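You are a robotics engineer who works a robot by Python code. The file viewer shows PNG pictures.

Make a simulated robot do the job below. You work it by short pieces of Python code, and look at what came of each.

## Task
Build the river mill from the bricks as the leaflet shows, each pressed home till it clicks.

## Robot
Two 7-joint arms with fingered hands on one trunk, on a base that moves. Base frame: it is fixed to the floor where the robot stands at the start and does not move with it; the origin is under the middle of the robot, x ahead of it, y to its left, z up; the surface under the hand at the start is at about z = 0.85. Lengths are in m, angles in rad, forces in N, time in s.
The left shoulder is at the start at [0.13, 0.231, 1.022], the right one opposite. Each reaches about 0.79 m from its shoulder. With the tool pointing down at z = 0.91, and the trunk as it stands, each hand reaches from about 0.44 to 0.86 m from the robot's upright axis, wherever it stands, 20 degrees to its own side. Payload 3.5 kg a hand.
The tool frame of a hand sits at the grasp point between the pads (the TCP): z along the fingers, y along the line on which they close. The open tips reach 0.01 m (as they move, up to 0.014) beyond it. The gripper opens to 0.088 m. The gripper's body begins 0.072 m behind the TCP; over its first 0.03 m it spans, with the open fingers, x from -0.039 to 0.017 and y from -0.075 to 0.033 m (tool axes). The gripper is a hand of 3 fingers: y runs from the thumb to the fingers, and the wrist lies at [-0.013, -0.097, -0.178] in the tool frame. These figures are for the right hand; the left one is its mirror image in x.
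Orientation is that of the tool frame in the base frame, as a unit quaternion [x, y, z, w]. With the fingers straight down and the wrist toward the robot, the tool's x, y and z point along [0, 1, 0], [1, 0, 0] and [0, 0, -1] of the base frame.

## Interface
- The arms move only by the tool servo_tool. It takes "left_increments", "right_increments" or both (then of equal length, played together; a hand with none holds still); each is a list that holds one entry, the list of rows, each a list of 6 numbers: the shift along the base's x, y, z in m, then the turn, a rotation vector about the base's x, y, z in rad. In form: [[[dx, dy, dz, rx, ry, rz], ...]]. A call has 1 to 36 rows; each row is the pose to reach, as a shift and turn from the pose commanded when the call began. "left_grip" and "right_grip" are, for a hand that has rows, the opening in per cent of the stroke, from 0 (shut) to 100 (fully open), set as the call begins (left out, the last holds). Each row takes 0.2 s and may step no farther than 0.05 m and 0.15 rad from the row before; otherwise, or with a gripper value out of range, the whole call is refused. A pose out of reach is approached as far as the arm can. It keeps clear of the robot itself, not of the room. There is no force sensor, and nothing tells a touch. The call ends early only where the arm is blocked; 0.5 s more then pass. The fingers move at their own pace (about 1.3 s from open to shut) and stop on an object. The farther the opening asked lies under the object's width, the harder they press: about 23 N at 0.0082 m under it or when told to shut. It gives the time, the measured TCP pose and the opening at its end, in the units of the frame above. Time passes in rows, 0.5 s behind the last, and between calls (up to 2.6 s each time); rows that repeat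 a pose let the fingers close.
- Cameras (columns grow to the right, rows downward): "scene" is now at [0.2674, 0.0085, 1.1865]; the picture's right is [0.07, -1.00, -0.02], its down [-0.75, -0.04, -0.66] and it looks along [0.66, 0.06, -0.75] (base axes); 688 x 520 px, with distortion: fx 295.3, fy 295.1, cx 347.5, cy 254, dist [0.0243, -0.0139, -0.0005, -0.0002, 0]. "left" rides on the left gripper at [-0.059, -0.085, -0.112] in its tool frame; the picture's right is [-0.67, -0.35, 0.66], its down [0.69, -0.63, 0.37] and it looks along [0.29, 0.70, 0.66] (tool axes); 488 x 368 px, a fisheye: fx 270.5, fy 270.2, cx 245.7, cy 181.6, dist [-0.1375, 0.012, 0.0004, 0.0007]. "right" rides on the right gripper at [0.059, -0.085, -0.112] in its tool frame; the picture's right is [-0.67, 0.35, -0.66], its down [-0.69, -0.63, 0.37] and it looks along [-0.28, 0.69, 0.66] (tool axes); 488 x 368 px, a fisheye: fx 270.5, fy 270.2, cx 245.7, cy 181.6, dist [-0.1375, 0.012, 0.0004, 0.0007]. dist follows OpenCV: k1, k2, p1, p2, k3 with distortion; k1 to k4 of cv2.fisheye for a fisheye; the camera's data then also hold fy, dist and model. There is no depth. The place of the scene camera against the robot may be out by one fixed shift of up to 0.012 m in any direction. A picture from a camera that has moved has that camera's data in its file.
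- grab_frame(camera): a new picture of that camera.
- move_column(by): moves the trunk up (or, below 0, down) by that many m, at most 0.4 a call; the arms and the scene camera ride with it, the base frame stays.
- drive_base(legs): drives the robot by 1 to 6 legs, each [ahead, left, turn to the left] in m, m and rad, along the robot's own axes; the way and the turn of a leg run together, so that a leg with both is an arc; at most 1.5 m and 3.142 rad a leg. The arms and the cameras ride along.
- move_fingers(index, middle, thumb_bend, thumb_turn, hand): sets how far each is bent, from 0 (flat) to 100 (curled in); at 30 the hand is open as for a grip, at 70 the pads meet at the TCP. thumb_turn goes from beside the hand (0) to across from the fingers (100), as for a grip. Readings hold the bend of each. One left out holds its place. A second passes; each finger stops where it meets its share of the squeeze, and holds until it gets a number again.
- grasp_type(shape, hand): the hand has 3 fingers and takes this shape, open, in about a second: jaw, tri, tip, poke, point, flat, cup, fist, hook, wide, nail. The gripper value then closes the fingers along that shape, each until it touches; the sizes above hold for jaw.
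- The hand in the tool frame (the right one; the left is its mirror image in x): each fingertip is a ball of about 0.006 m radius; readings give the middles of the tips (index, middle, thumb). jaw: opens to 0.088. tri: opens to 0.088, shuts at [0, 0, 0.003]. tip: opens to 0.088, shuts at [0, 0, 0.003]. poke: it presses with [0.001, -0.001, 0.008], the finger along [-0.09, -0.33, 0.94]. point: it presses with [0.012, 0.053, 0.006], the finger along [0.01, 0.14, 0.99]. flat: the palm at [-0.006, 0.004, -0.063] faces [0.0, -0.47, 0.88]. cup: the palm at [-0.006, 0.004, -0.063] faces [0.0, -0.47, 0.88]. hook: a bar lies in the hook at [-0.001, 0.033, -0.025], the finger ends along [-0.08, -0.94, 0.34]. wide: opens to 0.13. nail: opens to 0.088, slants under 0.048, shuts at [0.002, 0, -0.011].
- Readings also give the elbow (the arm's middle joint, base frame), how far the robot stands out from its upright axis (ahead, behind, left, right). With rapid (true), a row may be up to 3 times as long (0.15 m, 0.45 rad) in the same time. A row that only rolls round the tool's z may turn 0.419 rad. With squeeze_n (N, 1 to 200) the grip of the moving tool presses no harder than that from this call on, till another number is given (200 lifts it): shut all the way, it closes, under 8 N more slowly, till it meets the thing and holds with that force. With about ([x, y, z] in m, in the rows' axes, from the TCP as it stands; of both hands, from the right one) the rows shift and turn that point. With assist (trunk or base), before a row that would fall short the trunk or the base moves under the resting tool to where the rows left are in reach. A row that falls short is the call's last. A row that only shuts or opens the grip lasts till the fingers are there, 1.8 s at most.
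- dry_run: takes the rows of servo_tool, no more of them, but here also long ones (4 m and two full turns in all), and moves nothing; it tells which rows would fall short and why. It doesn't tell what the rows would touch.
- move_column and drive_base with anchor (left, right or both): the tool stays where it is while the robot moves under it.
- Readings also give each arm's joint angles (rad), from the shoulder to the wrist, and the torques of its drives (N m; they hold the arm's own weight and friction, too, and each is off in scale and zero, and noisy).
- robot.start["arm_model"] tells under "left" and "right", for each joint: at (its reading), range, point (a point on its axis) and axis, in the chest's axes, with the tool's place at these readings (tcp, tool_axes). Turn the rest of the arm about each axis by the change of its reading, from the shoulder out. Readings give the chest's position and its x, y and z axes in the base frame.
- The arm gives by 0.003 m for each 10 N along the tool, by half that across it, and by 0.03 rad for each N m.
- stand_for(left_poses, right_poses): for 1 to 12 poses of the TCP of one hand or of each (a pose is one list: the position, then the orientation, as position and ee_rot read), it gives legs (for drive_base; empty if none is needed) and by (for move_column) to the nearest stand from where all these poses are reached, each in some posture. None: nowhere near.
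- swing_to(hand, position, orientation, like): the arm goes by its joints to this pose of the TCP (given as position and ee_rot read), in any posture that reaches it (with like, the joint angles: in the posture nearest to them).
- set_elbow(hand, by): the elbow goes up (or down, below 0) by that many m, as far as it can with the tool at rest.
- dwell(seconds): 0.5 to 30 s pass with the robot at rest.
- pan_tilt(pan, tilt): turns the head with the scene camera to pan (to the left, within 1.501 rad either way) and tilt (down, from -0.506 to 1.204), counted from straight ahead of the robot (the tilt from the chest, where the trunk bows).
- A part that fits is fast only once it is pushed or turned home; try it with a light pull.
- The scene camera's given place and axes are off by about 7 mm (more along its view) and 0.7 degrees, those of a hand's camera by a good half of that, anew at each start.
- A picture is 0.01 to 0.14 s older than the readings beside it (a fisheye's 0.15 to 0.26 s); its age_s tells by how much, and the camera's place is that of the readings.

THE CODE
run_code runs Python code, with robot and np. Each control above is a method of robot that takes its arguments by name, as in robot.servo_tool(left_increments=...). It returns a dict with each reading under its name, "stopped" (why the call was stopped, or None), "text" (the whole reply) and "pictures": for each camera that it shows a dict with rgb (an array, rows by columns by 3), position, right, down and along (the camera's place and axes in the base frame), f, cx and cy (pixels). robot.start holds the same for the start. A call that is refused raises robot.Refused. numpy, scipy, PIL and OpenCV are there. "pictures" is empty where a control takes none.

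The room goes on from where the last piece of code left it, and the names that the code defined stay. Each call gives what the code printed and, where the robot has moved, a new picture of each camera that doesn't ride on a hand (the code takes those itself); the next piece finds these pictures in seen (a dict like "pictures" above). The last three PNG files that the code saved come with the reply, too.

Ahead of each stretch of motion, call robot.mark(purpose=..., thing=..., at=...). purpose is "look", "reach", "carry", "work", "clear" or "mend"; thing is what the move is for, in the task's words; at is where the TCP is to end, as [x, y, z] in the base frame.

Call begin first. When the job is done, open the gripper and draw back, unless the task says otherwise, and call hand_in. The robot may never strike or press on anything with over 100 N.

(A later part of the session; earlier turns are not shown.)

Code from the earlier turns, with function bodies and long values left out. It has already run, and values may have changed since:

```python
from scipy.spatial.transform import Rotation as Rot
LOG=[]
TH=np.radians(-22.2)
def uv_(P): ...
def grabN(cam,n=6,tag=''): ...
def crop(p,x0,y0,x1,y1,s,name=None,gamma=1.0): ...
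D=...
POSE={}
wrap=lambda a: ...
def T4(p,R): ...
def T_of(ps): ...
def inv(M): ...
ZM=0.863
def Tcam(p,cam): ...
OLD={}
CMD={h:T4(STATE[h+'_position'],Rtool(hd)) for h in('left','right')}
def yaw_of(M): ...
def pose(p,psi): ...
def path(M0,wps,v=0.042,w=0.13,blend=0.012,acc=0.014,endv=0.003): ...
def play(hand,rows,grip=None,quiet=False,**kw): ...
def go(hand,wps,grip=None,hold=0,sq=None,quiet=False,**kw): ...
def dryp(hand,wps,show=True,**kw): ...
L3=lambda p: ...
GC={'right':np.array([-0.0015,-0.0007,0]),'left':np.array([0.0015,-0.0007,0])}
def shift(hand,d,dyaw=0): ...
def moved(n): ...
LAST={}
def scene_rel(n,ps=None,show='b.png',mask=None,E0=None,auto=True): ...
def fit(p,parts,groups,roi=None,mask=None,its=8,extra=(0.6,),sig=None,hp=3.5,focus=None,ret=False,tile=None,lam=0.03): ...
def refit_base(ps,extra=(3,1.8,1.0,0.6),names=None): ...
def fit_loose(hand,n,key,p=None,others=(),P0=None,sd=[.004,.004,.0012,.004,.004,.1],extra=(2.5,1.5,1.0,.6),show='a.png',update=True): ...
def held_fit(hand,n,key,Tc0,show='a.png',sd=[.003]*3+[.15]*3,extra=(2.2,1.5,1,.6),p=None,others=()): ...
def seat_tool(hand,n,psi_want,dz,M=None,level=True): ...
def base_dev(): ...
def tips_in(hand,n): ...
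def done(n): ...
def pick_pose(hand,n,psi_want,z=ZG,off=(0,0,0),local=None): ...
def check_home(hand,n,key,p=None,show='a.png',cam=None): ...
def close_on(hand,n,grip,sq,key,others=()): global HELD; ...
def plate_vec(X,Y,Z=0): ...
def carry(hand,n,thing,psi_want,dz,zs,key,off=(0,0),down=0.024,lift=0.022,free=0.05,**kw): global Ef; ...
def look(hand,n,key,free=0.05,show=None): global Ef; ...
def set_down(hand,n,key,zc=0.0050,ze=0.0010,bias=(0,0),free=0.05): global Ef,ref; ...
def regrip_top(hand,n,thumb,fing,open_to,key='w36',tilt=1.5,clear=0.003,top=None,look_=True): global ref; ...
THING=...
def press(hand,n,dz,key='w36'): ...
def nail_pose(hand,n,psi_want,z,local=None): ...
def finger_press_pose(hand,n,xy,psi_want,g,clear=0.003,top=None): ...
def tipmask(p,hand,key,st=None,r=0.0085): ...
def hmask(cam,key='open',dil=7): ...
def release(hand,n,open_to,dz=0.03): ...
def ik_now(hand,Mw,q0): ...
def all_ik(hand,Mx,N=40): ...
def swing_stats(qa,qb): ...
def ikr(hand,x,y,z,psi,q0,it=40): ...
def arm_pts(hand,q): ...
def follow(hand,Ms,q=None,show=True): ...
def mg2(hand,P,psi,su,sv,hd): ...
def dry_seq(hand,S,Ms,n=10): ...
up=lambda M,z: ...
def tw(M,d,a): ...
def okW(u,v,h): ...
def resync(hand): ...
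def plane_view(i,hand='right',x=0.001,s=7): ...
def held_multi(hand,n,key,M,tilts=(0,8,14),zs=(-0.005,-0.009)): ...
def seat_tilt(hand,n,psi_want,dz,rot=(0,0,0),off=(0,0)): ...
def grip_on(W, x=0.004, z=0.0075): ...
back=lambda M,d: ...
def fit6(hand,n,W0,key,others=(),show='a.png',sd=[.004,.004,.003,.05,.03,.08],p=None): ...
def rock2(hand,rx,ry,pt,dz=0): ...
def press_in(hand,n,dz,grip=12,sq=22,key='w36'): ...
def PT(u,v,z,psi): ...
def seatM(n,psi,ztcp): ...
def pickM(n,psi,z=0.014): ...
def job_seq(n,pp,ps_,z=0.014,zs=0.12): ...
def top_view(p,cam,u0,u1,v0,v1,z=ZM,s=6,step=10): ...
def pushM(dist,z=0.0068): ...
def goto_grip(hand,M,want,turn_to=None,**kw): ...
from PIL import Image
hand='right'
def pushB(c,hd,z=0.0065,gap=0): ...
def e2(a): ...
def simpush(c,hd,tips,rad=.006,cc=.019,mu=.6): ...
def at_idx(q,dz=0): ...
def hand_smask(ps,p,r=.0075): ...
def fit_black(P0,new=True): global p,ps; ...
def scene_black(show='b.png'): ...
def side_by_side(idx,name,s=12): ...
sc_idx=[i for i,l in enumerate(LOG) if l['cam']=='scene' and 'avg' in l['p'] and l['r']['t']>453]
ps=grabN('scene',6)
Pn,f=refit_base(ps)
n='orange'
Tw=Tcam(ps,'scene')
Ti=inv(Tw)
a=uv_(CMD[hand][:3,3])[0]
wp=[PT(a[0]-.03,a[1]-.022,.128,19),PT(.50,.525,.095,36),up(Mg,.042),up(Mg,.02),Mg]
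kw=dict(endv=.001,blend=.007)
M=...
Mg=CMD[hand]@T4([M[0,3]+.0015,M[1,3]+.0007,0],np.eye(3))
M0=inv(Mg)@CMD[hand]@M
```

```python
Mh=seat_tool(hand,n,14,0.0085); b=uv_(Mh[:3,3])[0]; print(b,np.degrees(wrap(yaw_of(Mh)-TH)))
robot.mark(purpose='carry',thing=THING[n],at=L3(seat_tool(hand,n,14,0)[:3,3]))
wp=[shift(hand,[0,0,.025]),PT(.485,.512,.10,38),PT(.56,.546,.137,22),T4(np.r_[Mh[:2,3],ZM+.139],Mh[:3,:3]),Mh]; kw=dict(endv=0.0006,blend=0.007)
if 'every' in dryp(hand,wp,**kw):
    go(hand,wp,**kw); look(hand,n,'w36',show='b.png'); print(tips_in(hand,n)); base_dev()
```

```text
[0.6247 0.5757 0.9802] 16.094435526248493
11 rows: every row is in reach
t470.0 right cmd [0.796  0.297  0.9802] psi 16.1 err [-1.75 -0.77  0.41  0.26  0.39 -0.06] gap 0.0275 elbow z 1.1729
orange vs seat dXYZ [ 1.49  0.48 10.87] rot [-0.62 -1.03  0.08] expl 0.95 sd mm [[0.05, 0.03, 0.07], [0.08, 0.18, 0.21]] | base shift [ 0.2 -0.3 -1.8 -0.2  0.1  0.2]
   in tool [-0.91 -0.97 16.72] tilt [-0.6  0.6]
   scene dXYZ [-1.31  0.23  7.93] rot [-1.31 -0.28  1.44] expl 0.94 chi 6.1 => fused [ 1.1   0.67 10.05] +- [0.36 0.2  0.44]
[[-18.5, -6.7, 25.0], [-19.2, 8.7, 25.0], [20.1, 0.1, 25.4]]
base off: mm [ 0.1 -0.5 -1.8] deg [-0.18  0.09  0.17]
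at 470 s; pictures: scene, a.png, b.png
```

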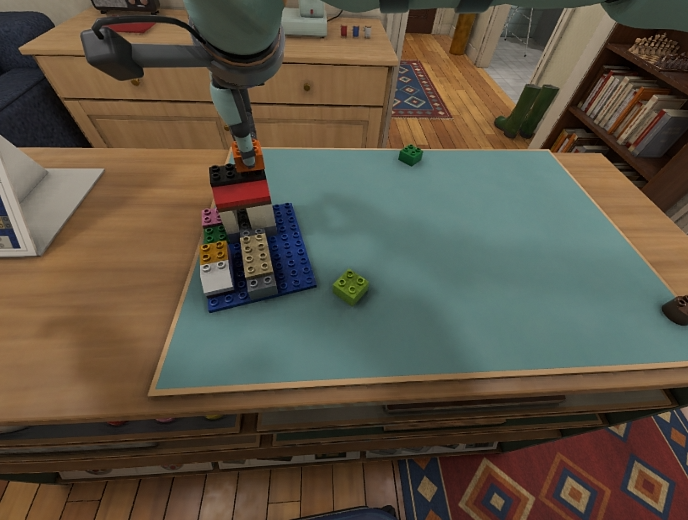

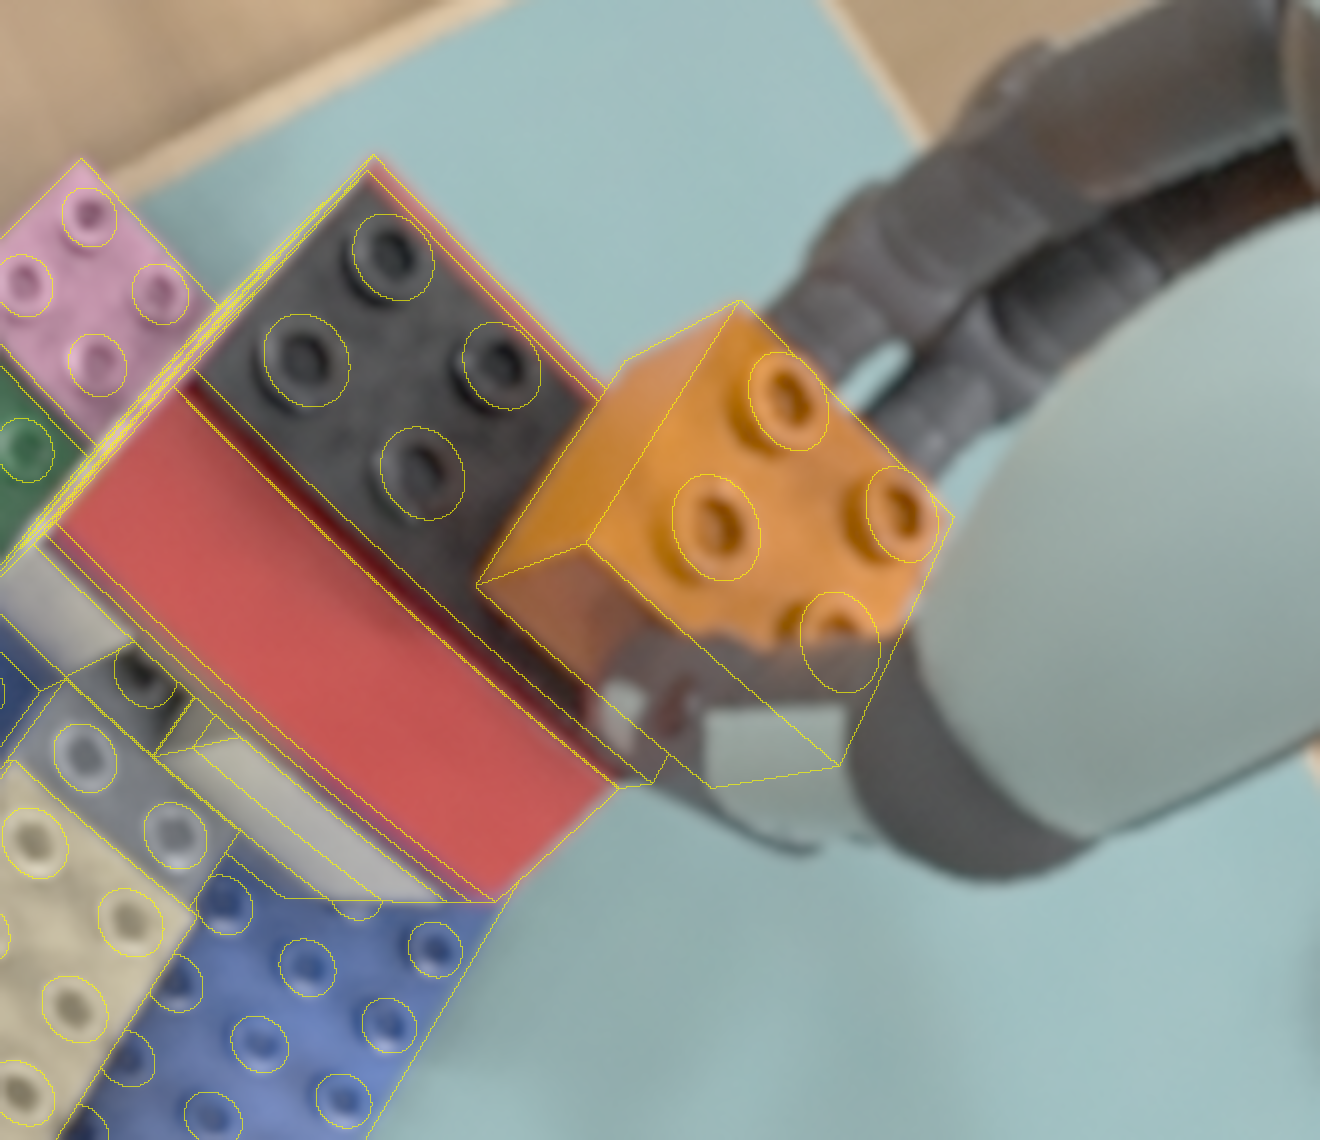

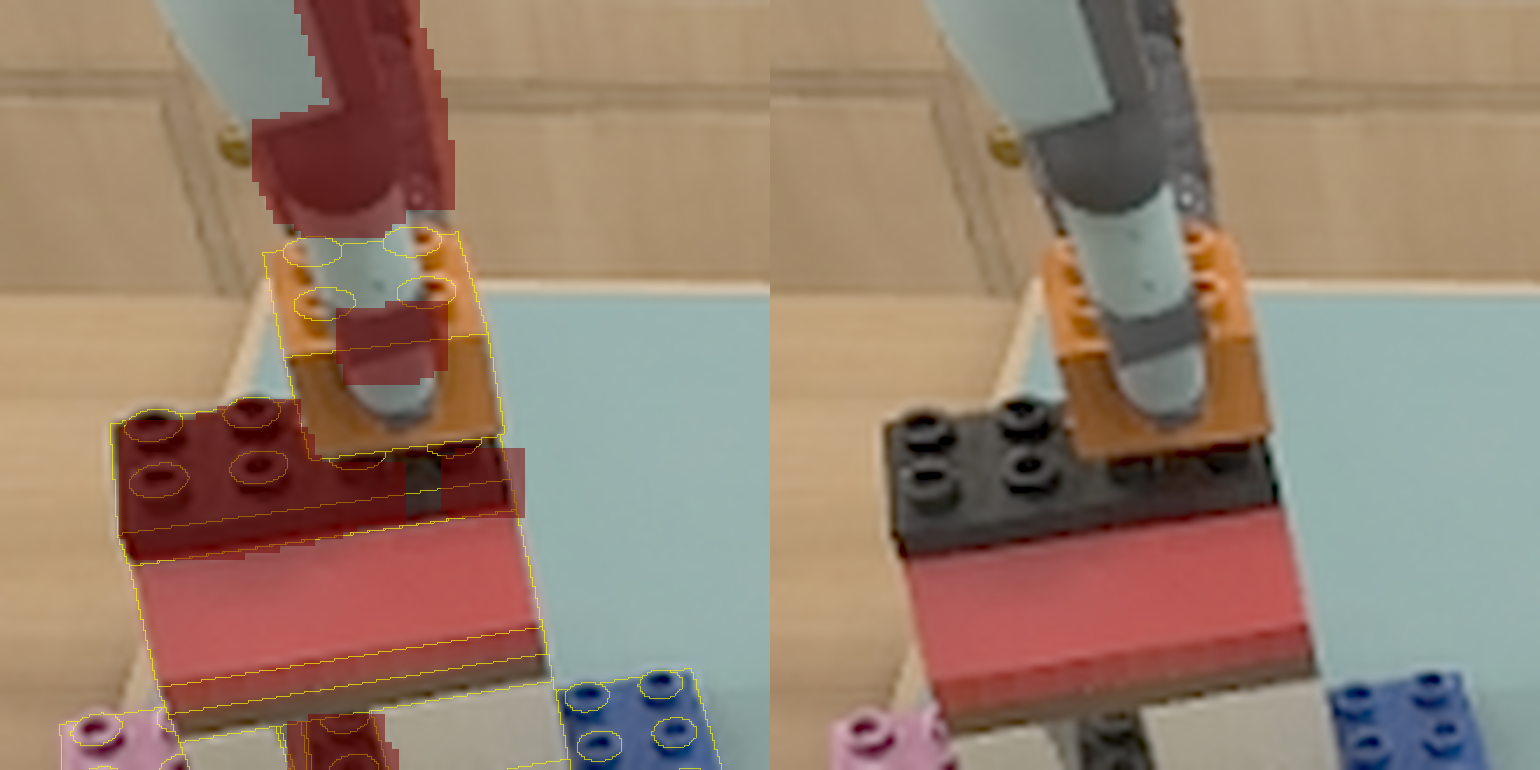

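```python
set_down(hand,n,'w36',zc=.005,ze=.0014); base_dev()
```

```text
t471.2 right cmd [0.7969 0.2978 0.9715] psi 15.6 err [-1.64 -0.16  2.77  0.33  0.15 -0.06] gap 0.0276 elbow z 1.1767
F [-2.  -0.6  9.1]
orange vs seat dXYZ [ 0.44 -0.1   3.49] rot [0.08 0.79 0.07] expl 0.95 sd mm [[0.04, 0.03, 0.07], [0.21, 0.09, 0.22]] | base shift [-0.3 -0.  -0.1  0.  -0.2  0. ]
   scene dXYZ [-2.44 -0.06  1.71] rot [0.29 0.88 0.11] expl 0.94 chi 0.8 => fused [ 0.4  -0.07  3.48] +- [0.38 0.21 0.44]
tips [[-19.3, -7.3, 17.1], [-19.7, 7.4, 17.1], [19.4, -0.7, 16.8]]
base off: mm [ 0.2 -1.4 -0.1] deg [-0.24 -0.09  0.16]
at 471 s; pictures: scene, a.png
```

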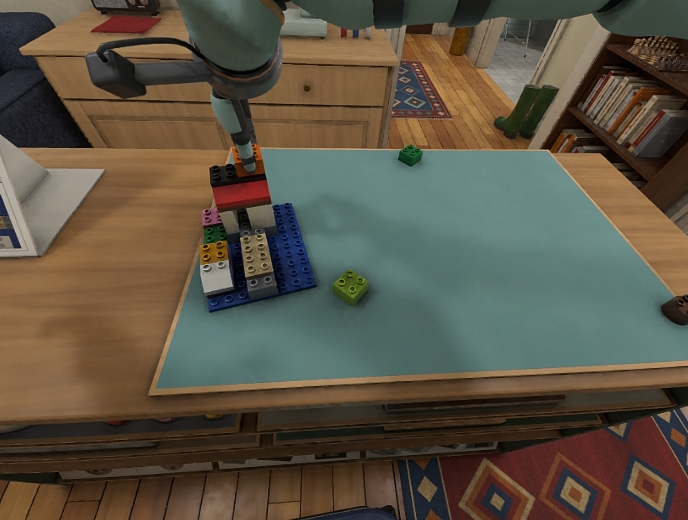

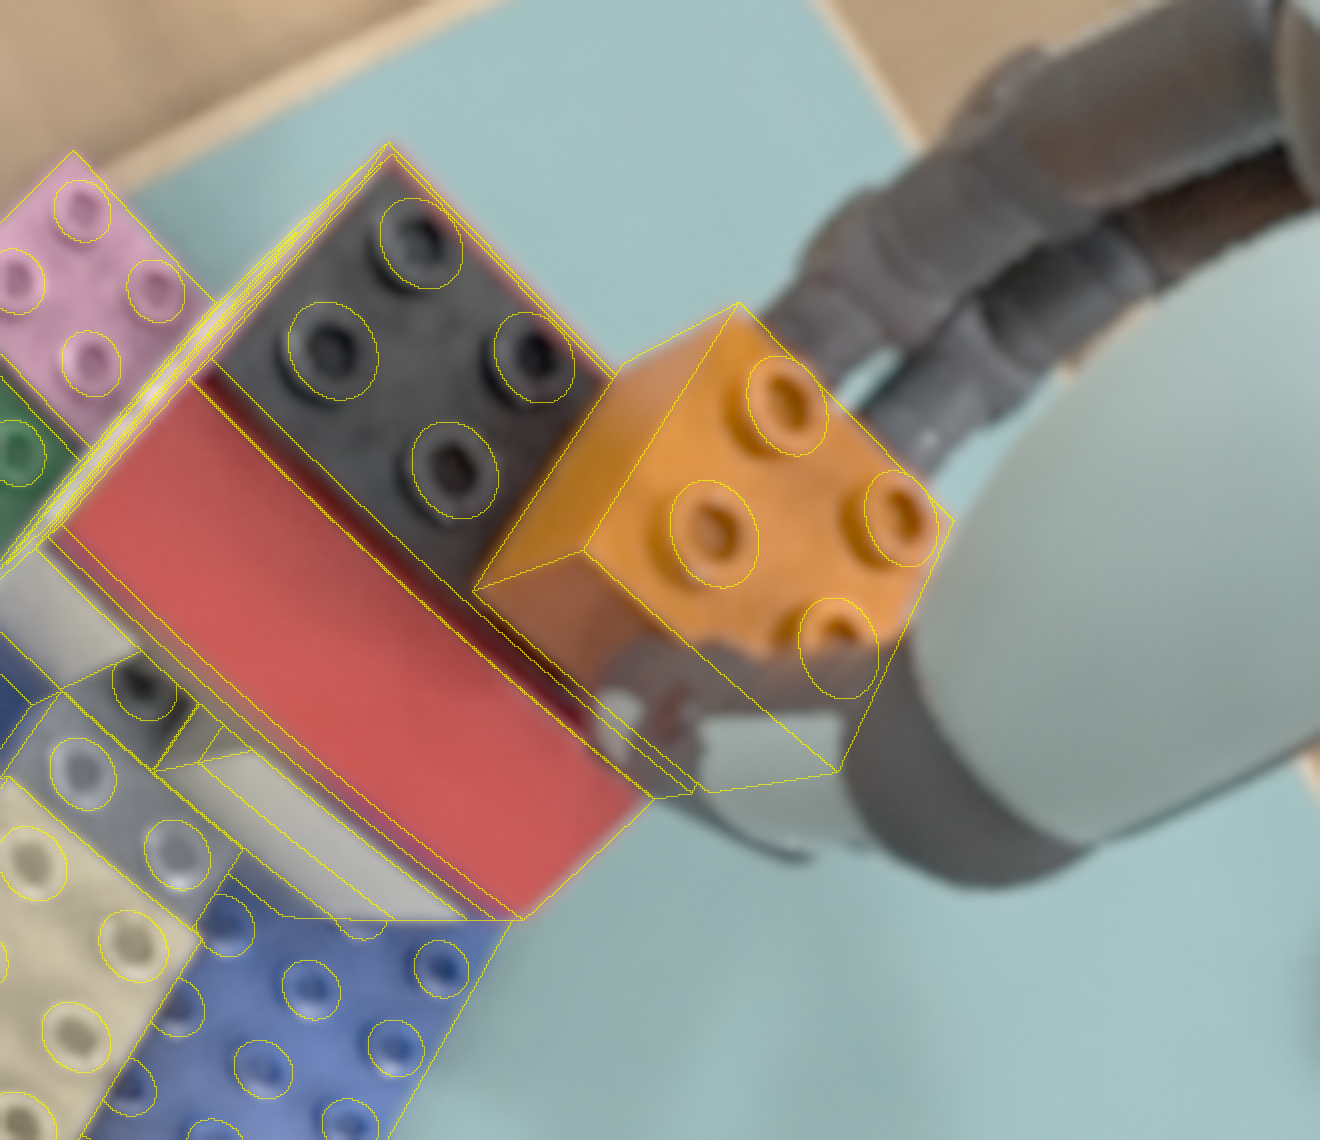

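```python
z=press_in(hand,n,.008)
ps=grabN('scene',6); Image.fromarray(crop(ps,190,120,300,230,8,None,.55)).save('b.png')
```

```text
t472.2 right cmd [0.7969 0.2978 0.9635] psi 15.6 err [-1.54 -1.06  6.67  0.32 -0.01  0.11] gap 0.024 elbow z 1.1758
F [ 0.5  0.8 16. ]
orange [right] corner gaps mm [ 0.19 -0.24 -0.46 -0.04] mean -0.14 expl 0.95 (other start: -1.17, 0.86)
[[-18.2, -6.8, 12.3], [-19.3, 8.9, 12.6], [19.0, -1.0, 12.8]]
base off: mm [ 0.6 -0.1  0.6] deg [-0.25  0.    0.18]
at 472 s; pictures: scene, a.png, b.png
```

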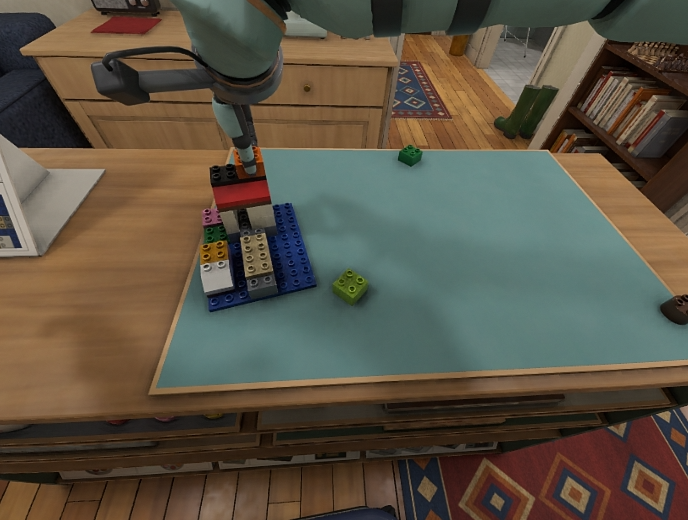

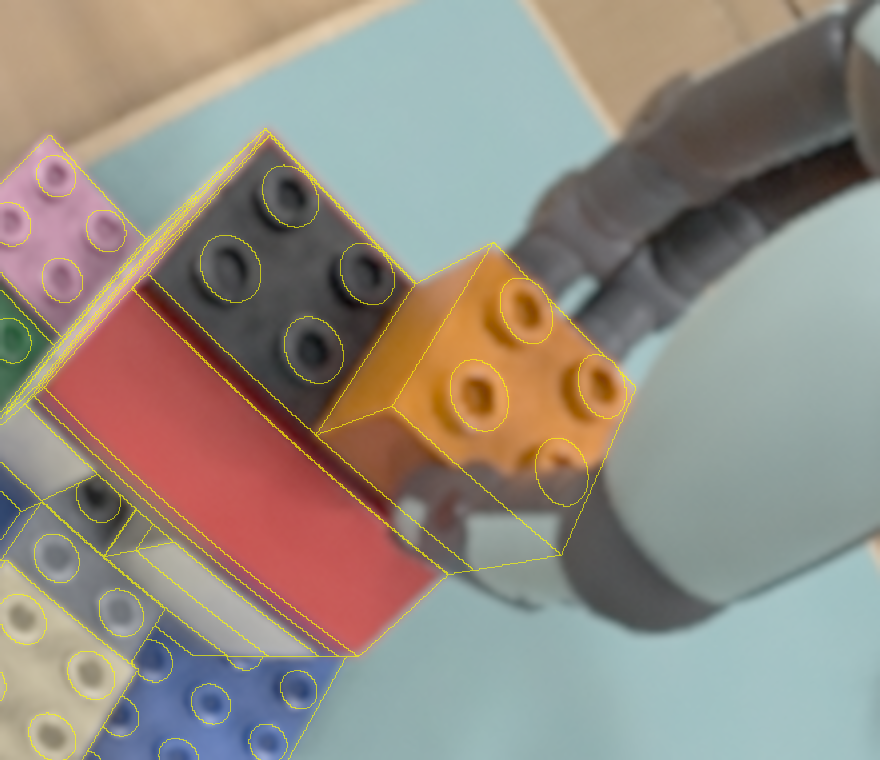

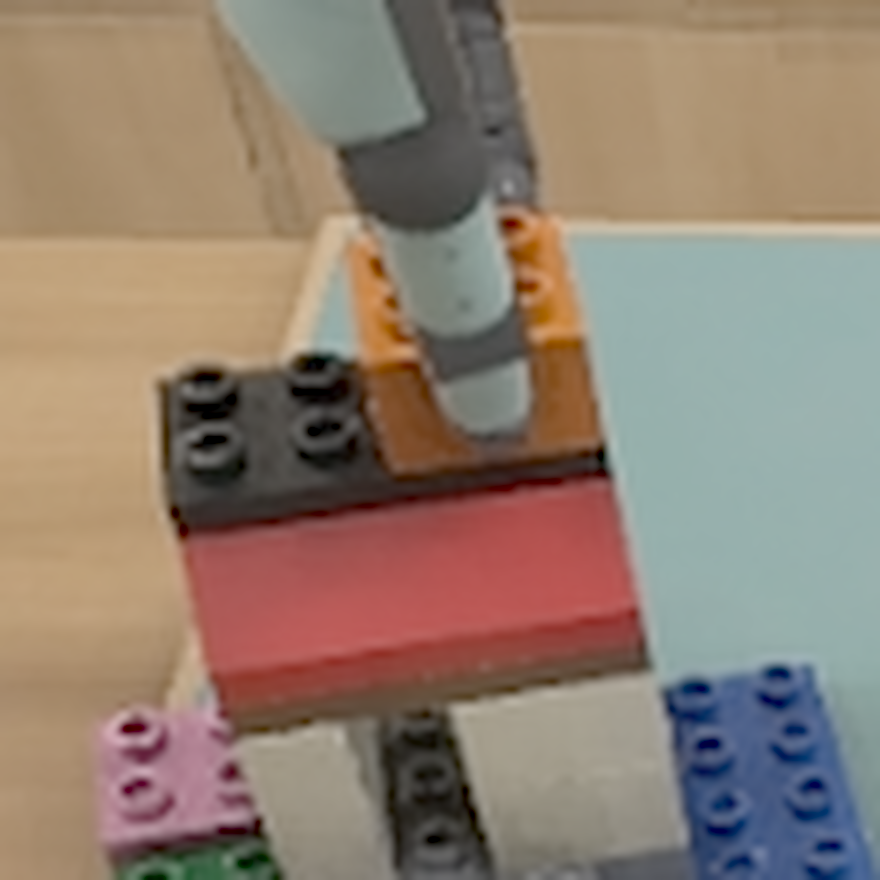

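```python
release(hand,n,54,0.026)
z=check_home(hand,n,'w36'); base_dev(); ps=grabN('scene',6); check_home(hand,n,'w36',p=ps,cam='scene',show='b.png')
print(D['round'],D['green22'],D['lime'])
Mg=pick_pose(hand,'round',-69,z=.018); a=uv_(CMD[hand][:3,3])[0]; print(a,uv_(Mg[:3,3]))
```

```text
orange [right] corner gaps mm [-0.55 -0.47 -0.77 -0.85] mean -0.66 expl 0.96 (other start: -0.65, 0.95)
base off: mm [-0.2 -0.1  2.6] deg [-0.15 -0.06  0.14]
orange [scene] corner gaps mm [ 0.38 -0.1  -0.37  0.12] mean 0.01 expl 0.93 (other start: 0.11, 0.93)
('round', 2, 2, 0.0192, [(0, 1, (479.75, 314.58333333333337)), (1, 1, (494.25, 316.08333333333337)), (1, 0, (497.25, 328.75)), (0, 0, (482.25, 327.41666666666663))]) ('box', 2, 2, 0.0192, [(0, 1, (371.5833333333333, 136.75)), (1, 1, (379.0833333333333, 135.75)), (1, 0, (381.75, 139.58333333333334)), (0, 0, (374.5833333333333, 140.91666666666666))]) ('box', 2, 2, 0.0192, [(0, 1, (228.41666666666666, 199.91666666666669)), (1, 1, (238.25, 197.08333333333331)), (1, 0, (239.41666666666666, 202.58333333333331)), (0, 0, (229.25, 205.08333333333331))])
[0.6254 0.5768 0.9962] [[0.4563 0.0458 0.8768]]
at 474 s; pictures: scene, a.png, b.png
```

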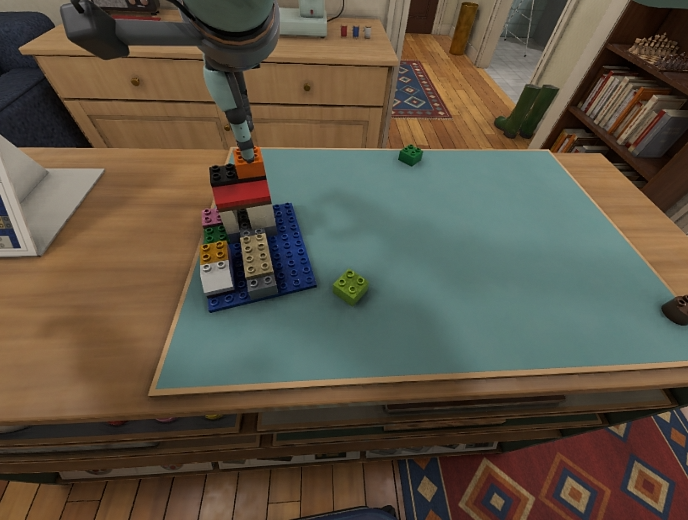

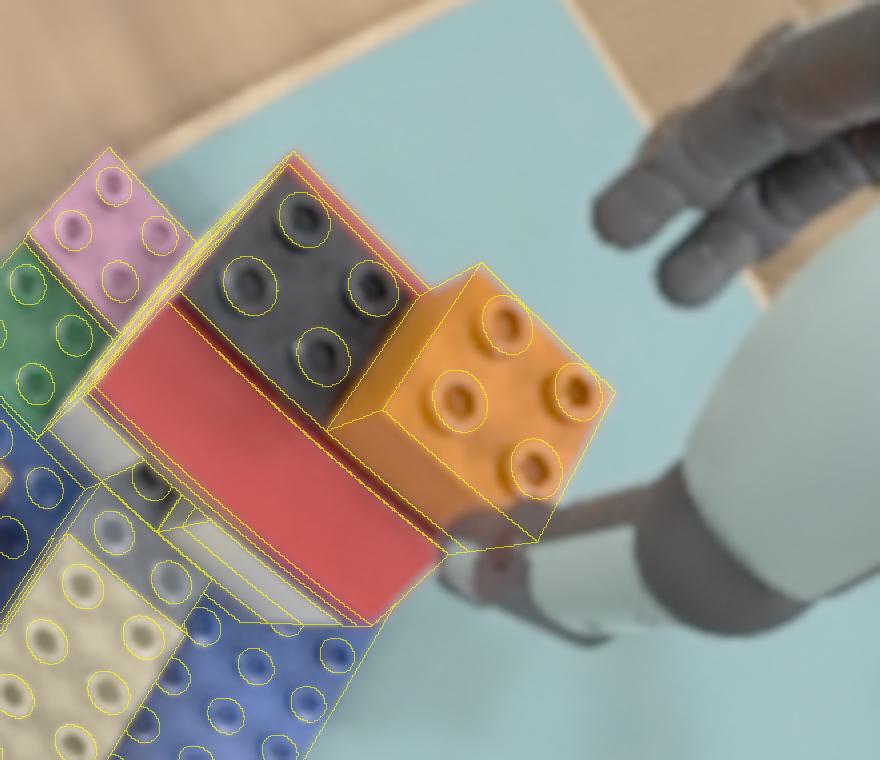

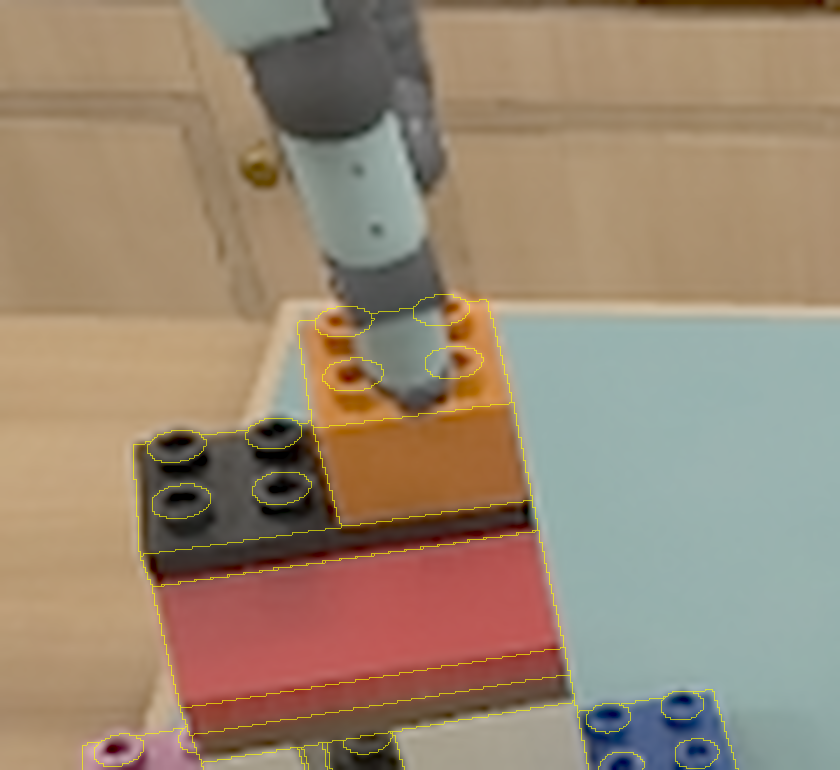

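```python
Pn,f=refit_base(ps); POSE['base']=Pn.copy(); done('orange'); n='round'
wp=[PT(.618,.53,.143,9),PT(.54,.30,.105,-30),PT(.465,.075,.058,-65),up(Mg,.028),Mg]; kw=dict(endv=.001,blend=.008)
if 'every' in dryp(hand,wp,**kw):
    robot.mark(purpose='reach',thing=THING[n],at=L3(Mg[:3,3])); go(hand,wp,grip=58,sq=200,**kw); M,Wc=fit_loose(hand,n,'w36')
```

```text
base moved [ 0.2   0.02  0.14 -0.03  0.04 -0.01] expl 0.95
done: ['greenP', 'brownP', 'greyA', 'greyB', 'pink', 'yellow', 'white', 'arch', 'tan', 'creamB', 'creamA', 'window', 'brown44', 'redF', 'redN', 'black', 'orange']
18 rows: every row is in reach
t478.1 right cmd [ 0.4398 -0.13    0.8768] psi -71.3 err [-1.14 -2.62  0.17  0.34 -0.01  0.26] gap 0.0507 elbow z 1.0815
round in tool [-1.2 -2.5 19.5] table [0.4555 0.0461 0.8575] yaw -71.7 cmd frame [0.4544 0.0479 0.8574] expl 0.93 moved [ 0.2  0.8 -1.4 -0.   0.3 -0.4]
at 478 s; pictures: scene, a.png
```

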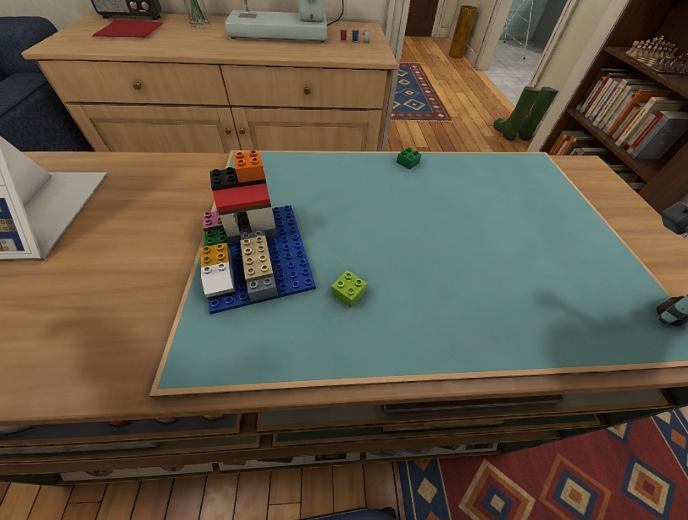

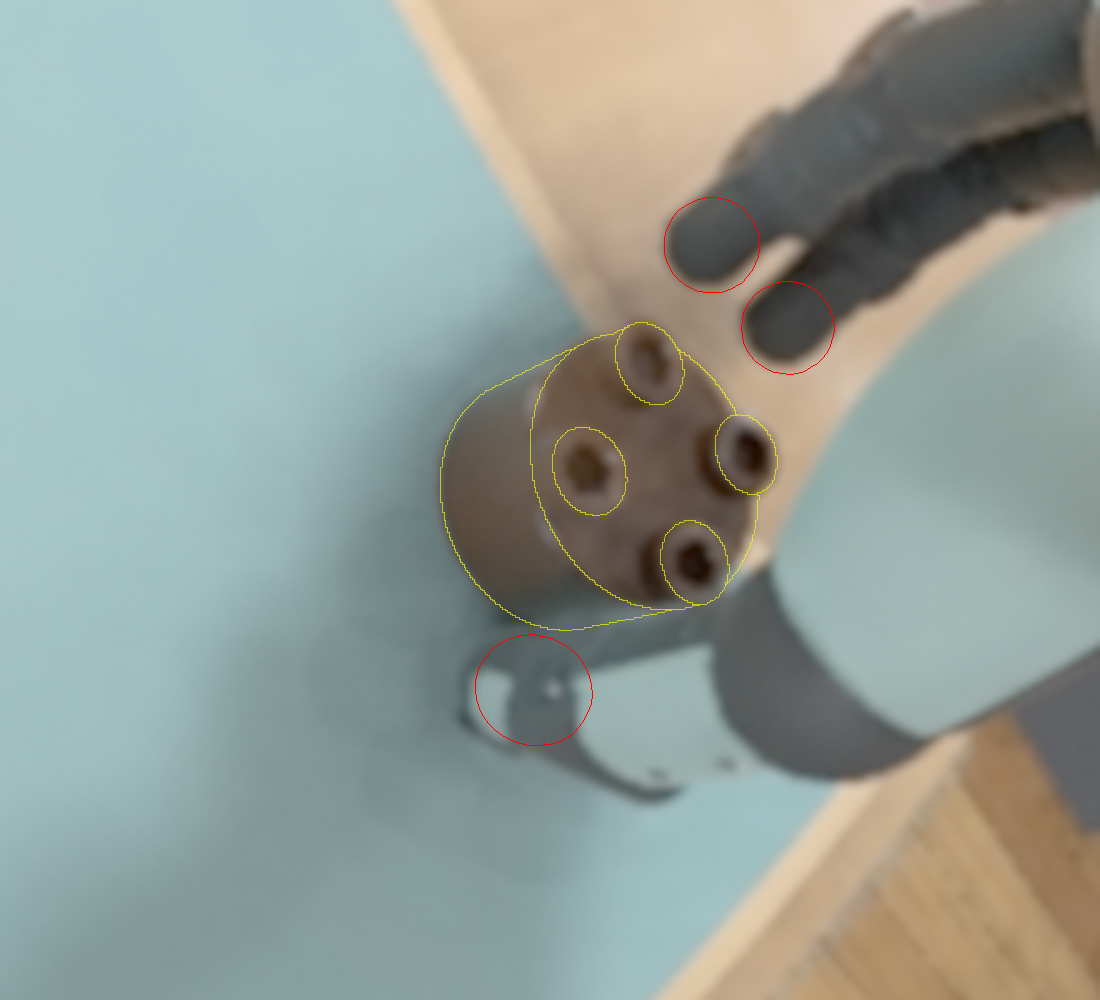

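```python
Mg=CMD[hand]@T4([M[0,3]+.0013,M[1,3]+.001,M[2,3]-.0168],np.eye(3)); M0=inv(Mg)@CMD[hand]@M
rows=path(CMD[hand],[Mg],v=.004,acc=.005,endv=.004); print(len(rows))
play(hand,rows,quiet=True); play(hand,[[0]*6],grip=17,squeeze_n=10)
HELD=held_fit(hand,n,'w36',M0,sd=[.003]*3+[.08,.08,.15],extra=(1.8,1,.6)); moved(n)
```

```text
1
t479.7 right cmd [ 0.4401 -0.1285  0.8742] psi -71.3 err [-0.56 -2.12 -0.97  0.34 -0.01  0.15] gap 0.0265 elbow z 1.0855
round in tool mm [-1.46  0.08 17.53] up axis deg [-0.3  1. ] x axis 91.5 expl 0.91 tips in part [[17.8, 7.1, 14.8], [16.2, -6.4, 14.8], [-21.1, 0.9, 15.0]]
at 480 s; pictures: scene, a.png
```

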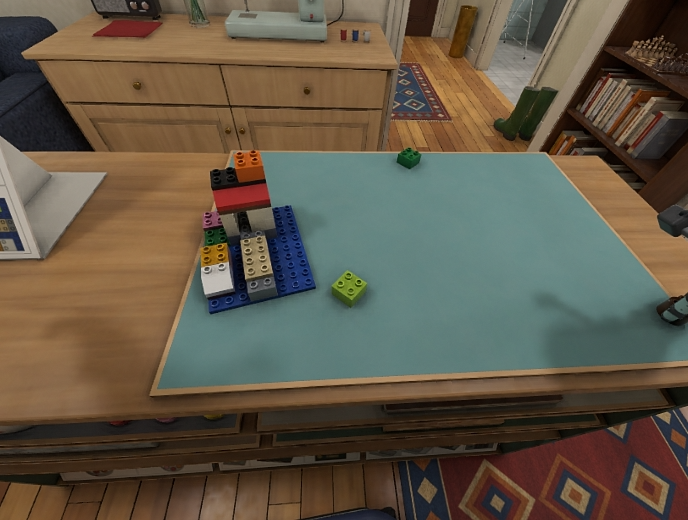

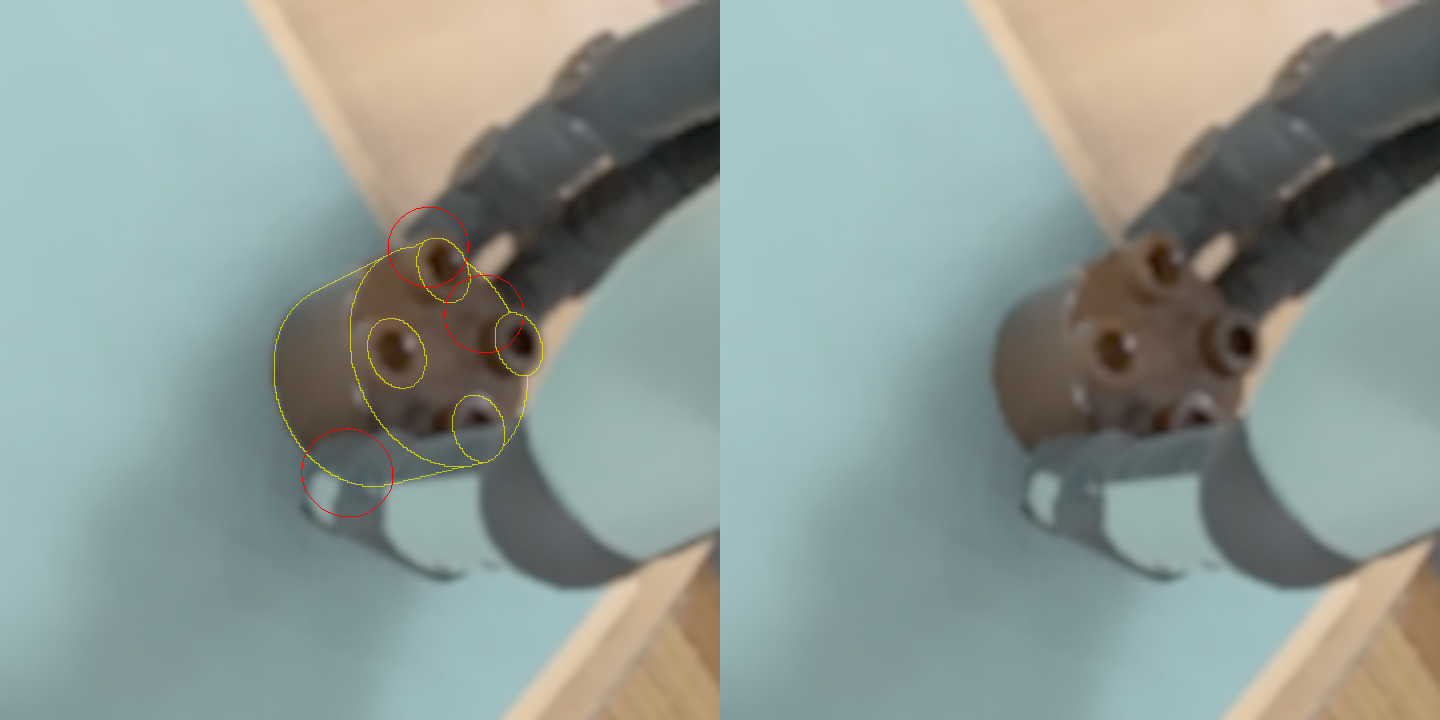

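```python
carry(hand,n,THING[n],14,0.0085,0.062,'w36',down=0.022,turn=(0.05,0.95)); print(tips_in(hand,n)); base_dev(); scene_rel(n,ps=LAST['ps'],show='b.png');
```

```text
bulge 0 right hand would fall short: row 12, 13, 14, 15, 16, 17, 18 (row 12: joint 2 at its end (1 is at the shoulder); short by 0.034 m and 0.105 rad; another posture of the arm
bulge 0.03
t484.2 right cmd [0.6957 0.2788 0.8913] psi 15.5 err [-1.06 -2.57 -1.36  0.02  0.32 -0.12] gap 0.0239 elbow z 1.1174
round vs seat dXYZ [ 2.05  0.17 10.95] rot [ 1.01 -1.79 -0.8 ] expl 0.96 sd mm [[0.03, 0.01, 0.03], [0.41, 0.22, 0.4]] | base shift [ 1.6  1.1 -0.5  0.1  0.1  0.1]
   in tool [-0.32 -1.42 14.13] tilt [1.  1.4]
   scene dXYZ [ 2.51  0.03 10.18] rot [ 0.56 -1.67 -1.55] expl 0.92 chi 3.5 => fused [ 2.19  0.19 10.84] +- [0.58 0.31 0.75]
[[-17.7, -5.9, 22.7], [-15.7, 9.5, 21.5], [20.9, -0.1, 23.5]]
base off: mm [ 1.6  1.1 -0.5] deg [0.06 0.09 0.06]
   scene dXYZ [ 2.51  0.03 10.18] rot [ 0.56 -1.67 -1.55] expl 0.92 chi 3.5 => fused [ 2.19  0.19 10.84] +- [0.58 0.31 0.75]
at 484 s; pictures: scene, a.png, b.png
```

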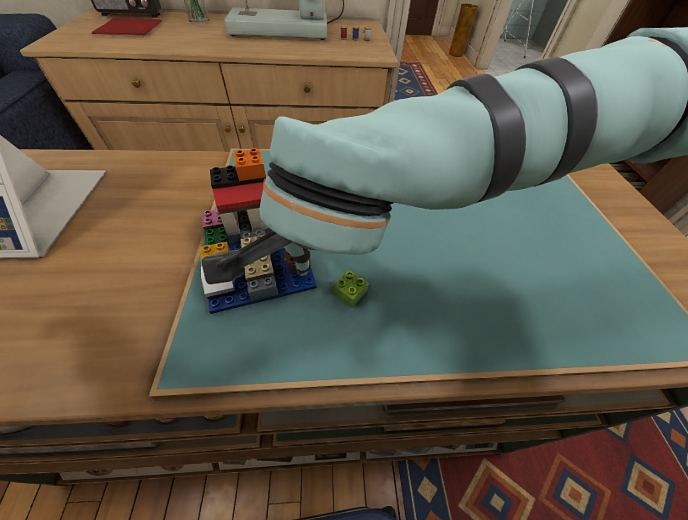

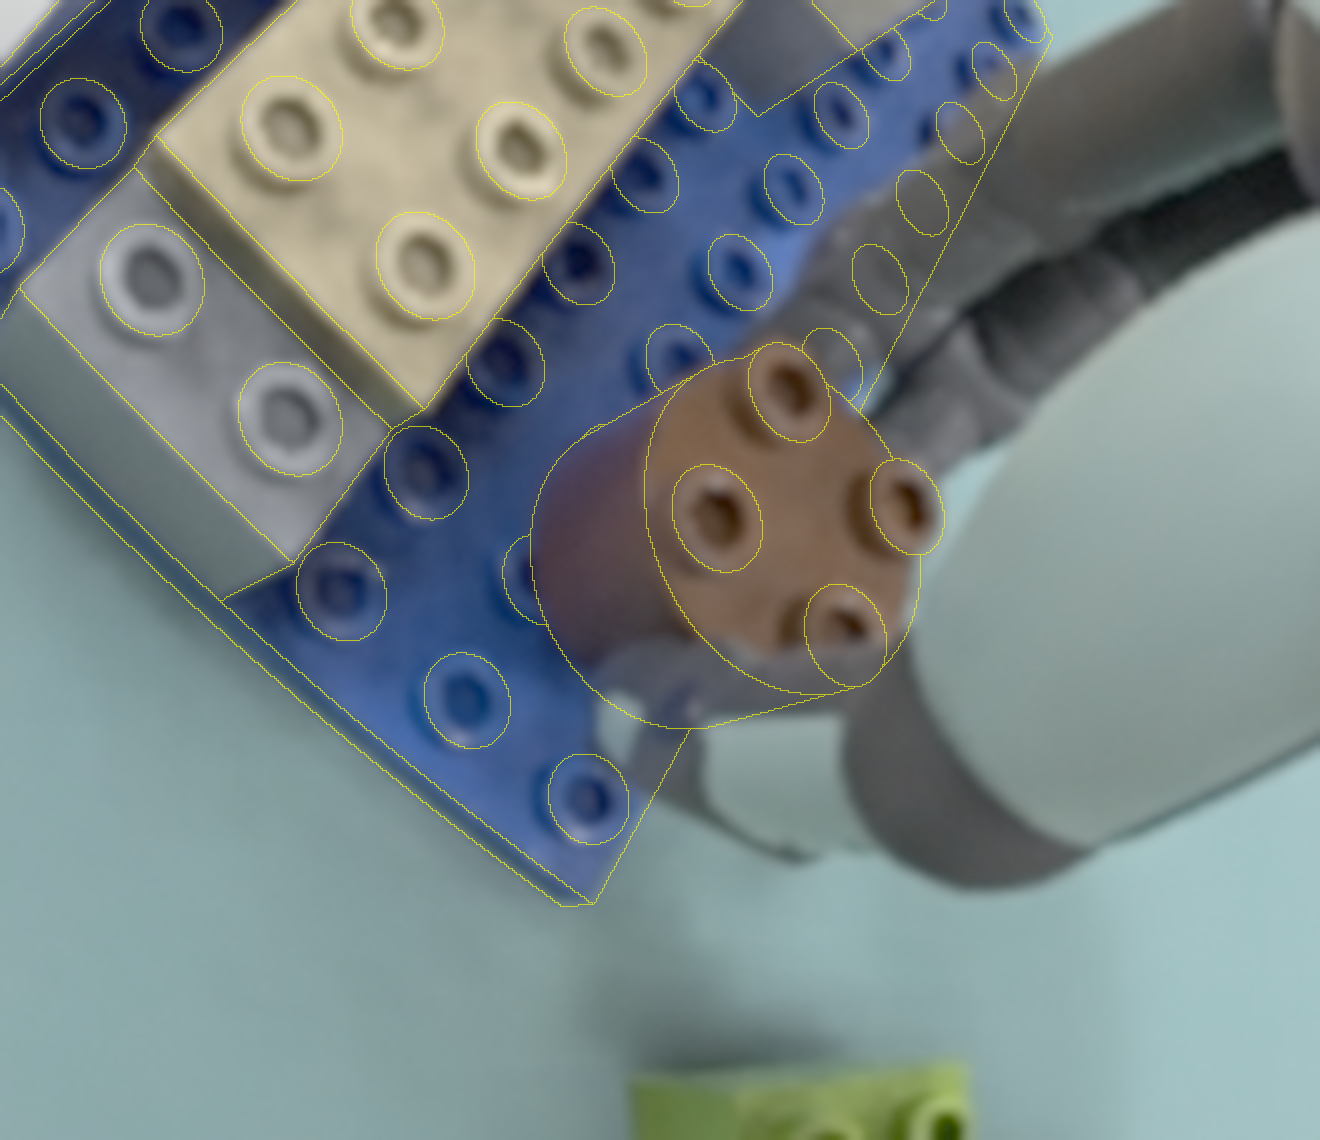

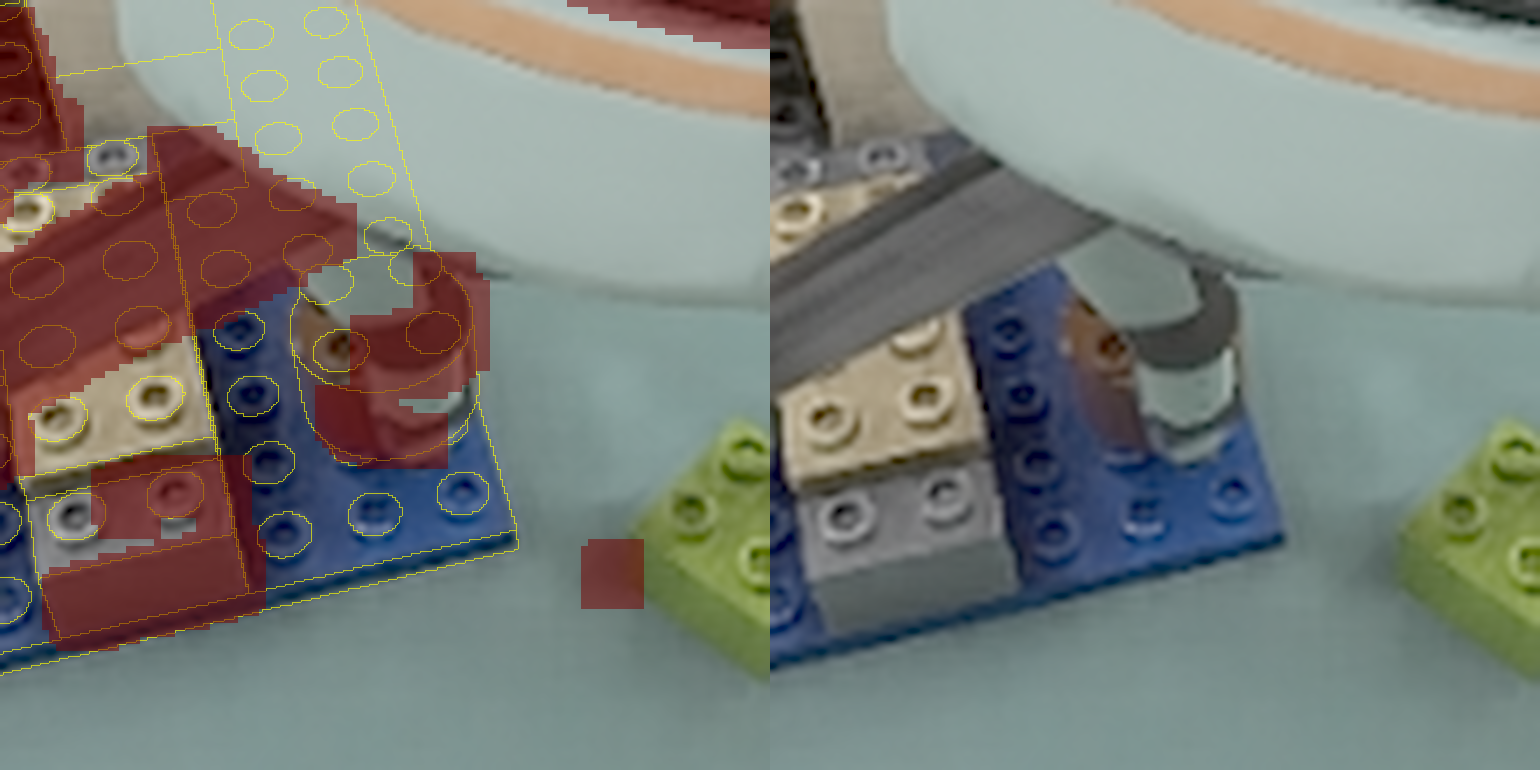

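```python
Ef=LAST['E'].copy(); Ef[:3,3]=[.0018,.0003,.0105]; Ef[:3,:3]=Rot.from_rotvec(np.radians([.7,-1.3,-1.0])).as_matrix()
set_down(hand,n,'w36',zc=.0055,ze=.0016); base_dev()
```

```text
t485.3 right cmd [0.6971 0.2787 0.8824] psi 16.5 err [ 0.07 -1.71 -0.29  0.3  -0.04  0.02] gap 0.0239 elbow z 1.1081
F [1.5 0.  1. ]
round vs seat dXYZ [-0.35  0.55  3.05] rot [-1.2   0.13 -0.45] expl 0.96 sd mm [[0.02, 0.01, 0.03], [0.4, 0.22, 0.4]] | base shift [-0.1 -0.  -0.1 -0.   0.   0. ]
   scene dXYZ [-1.07 -0.47  2.35] rot [-1.43  0.04 -0.6 ] expl 0.93 chi 3.5 => fused [0.1  0.12 3.73] +- [0.61 0.32 0.78]
tips [[-19.1, -5.6, 15.6], [-17.4, 9.8, 14.1], [19.4, 1.0, 15.4]]
base off: mm [-1.2  0.5  1. ] deg [-0.02  0.09  0.03]
at 485 s; pictures: scene, a.png
```

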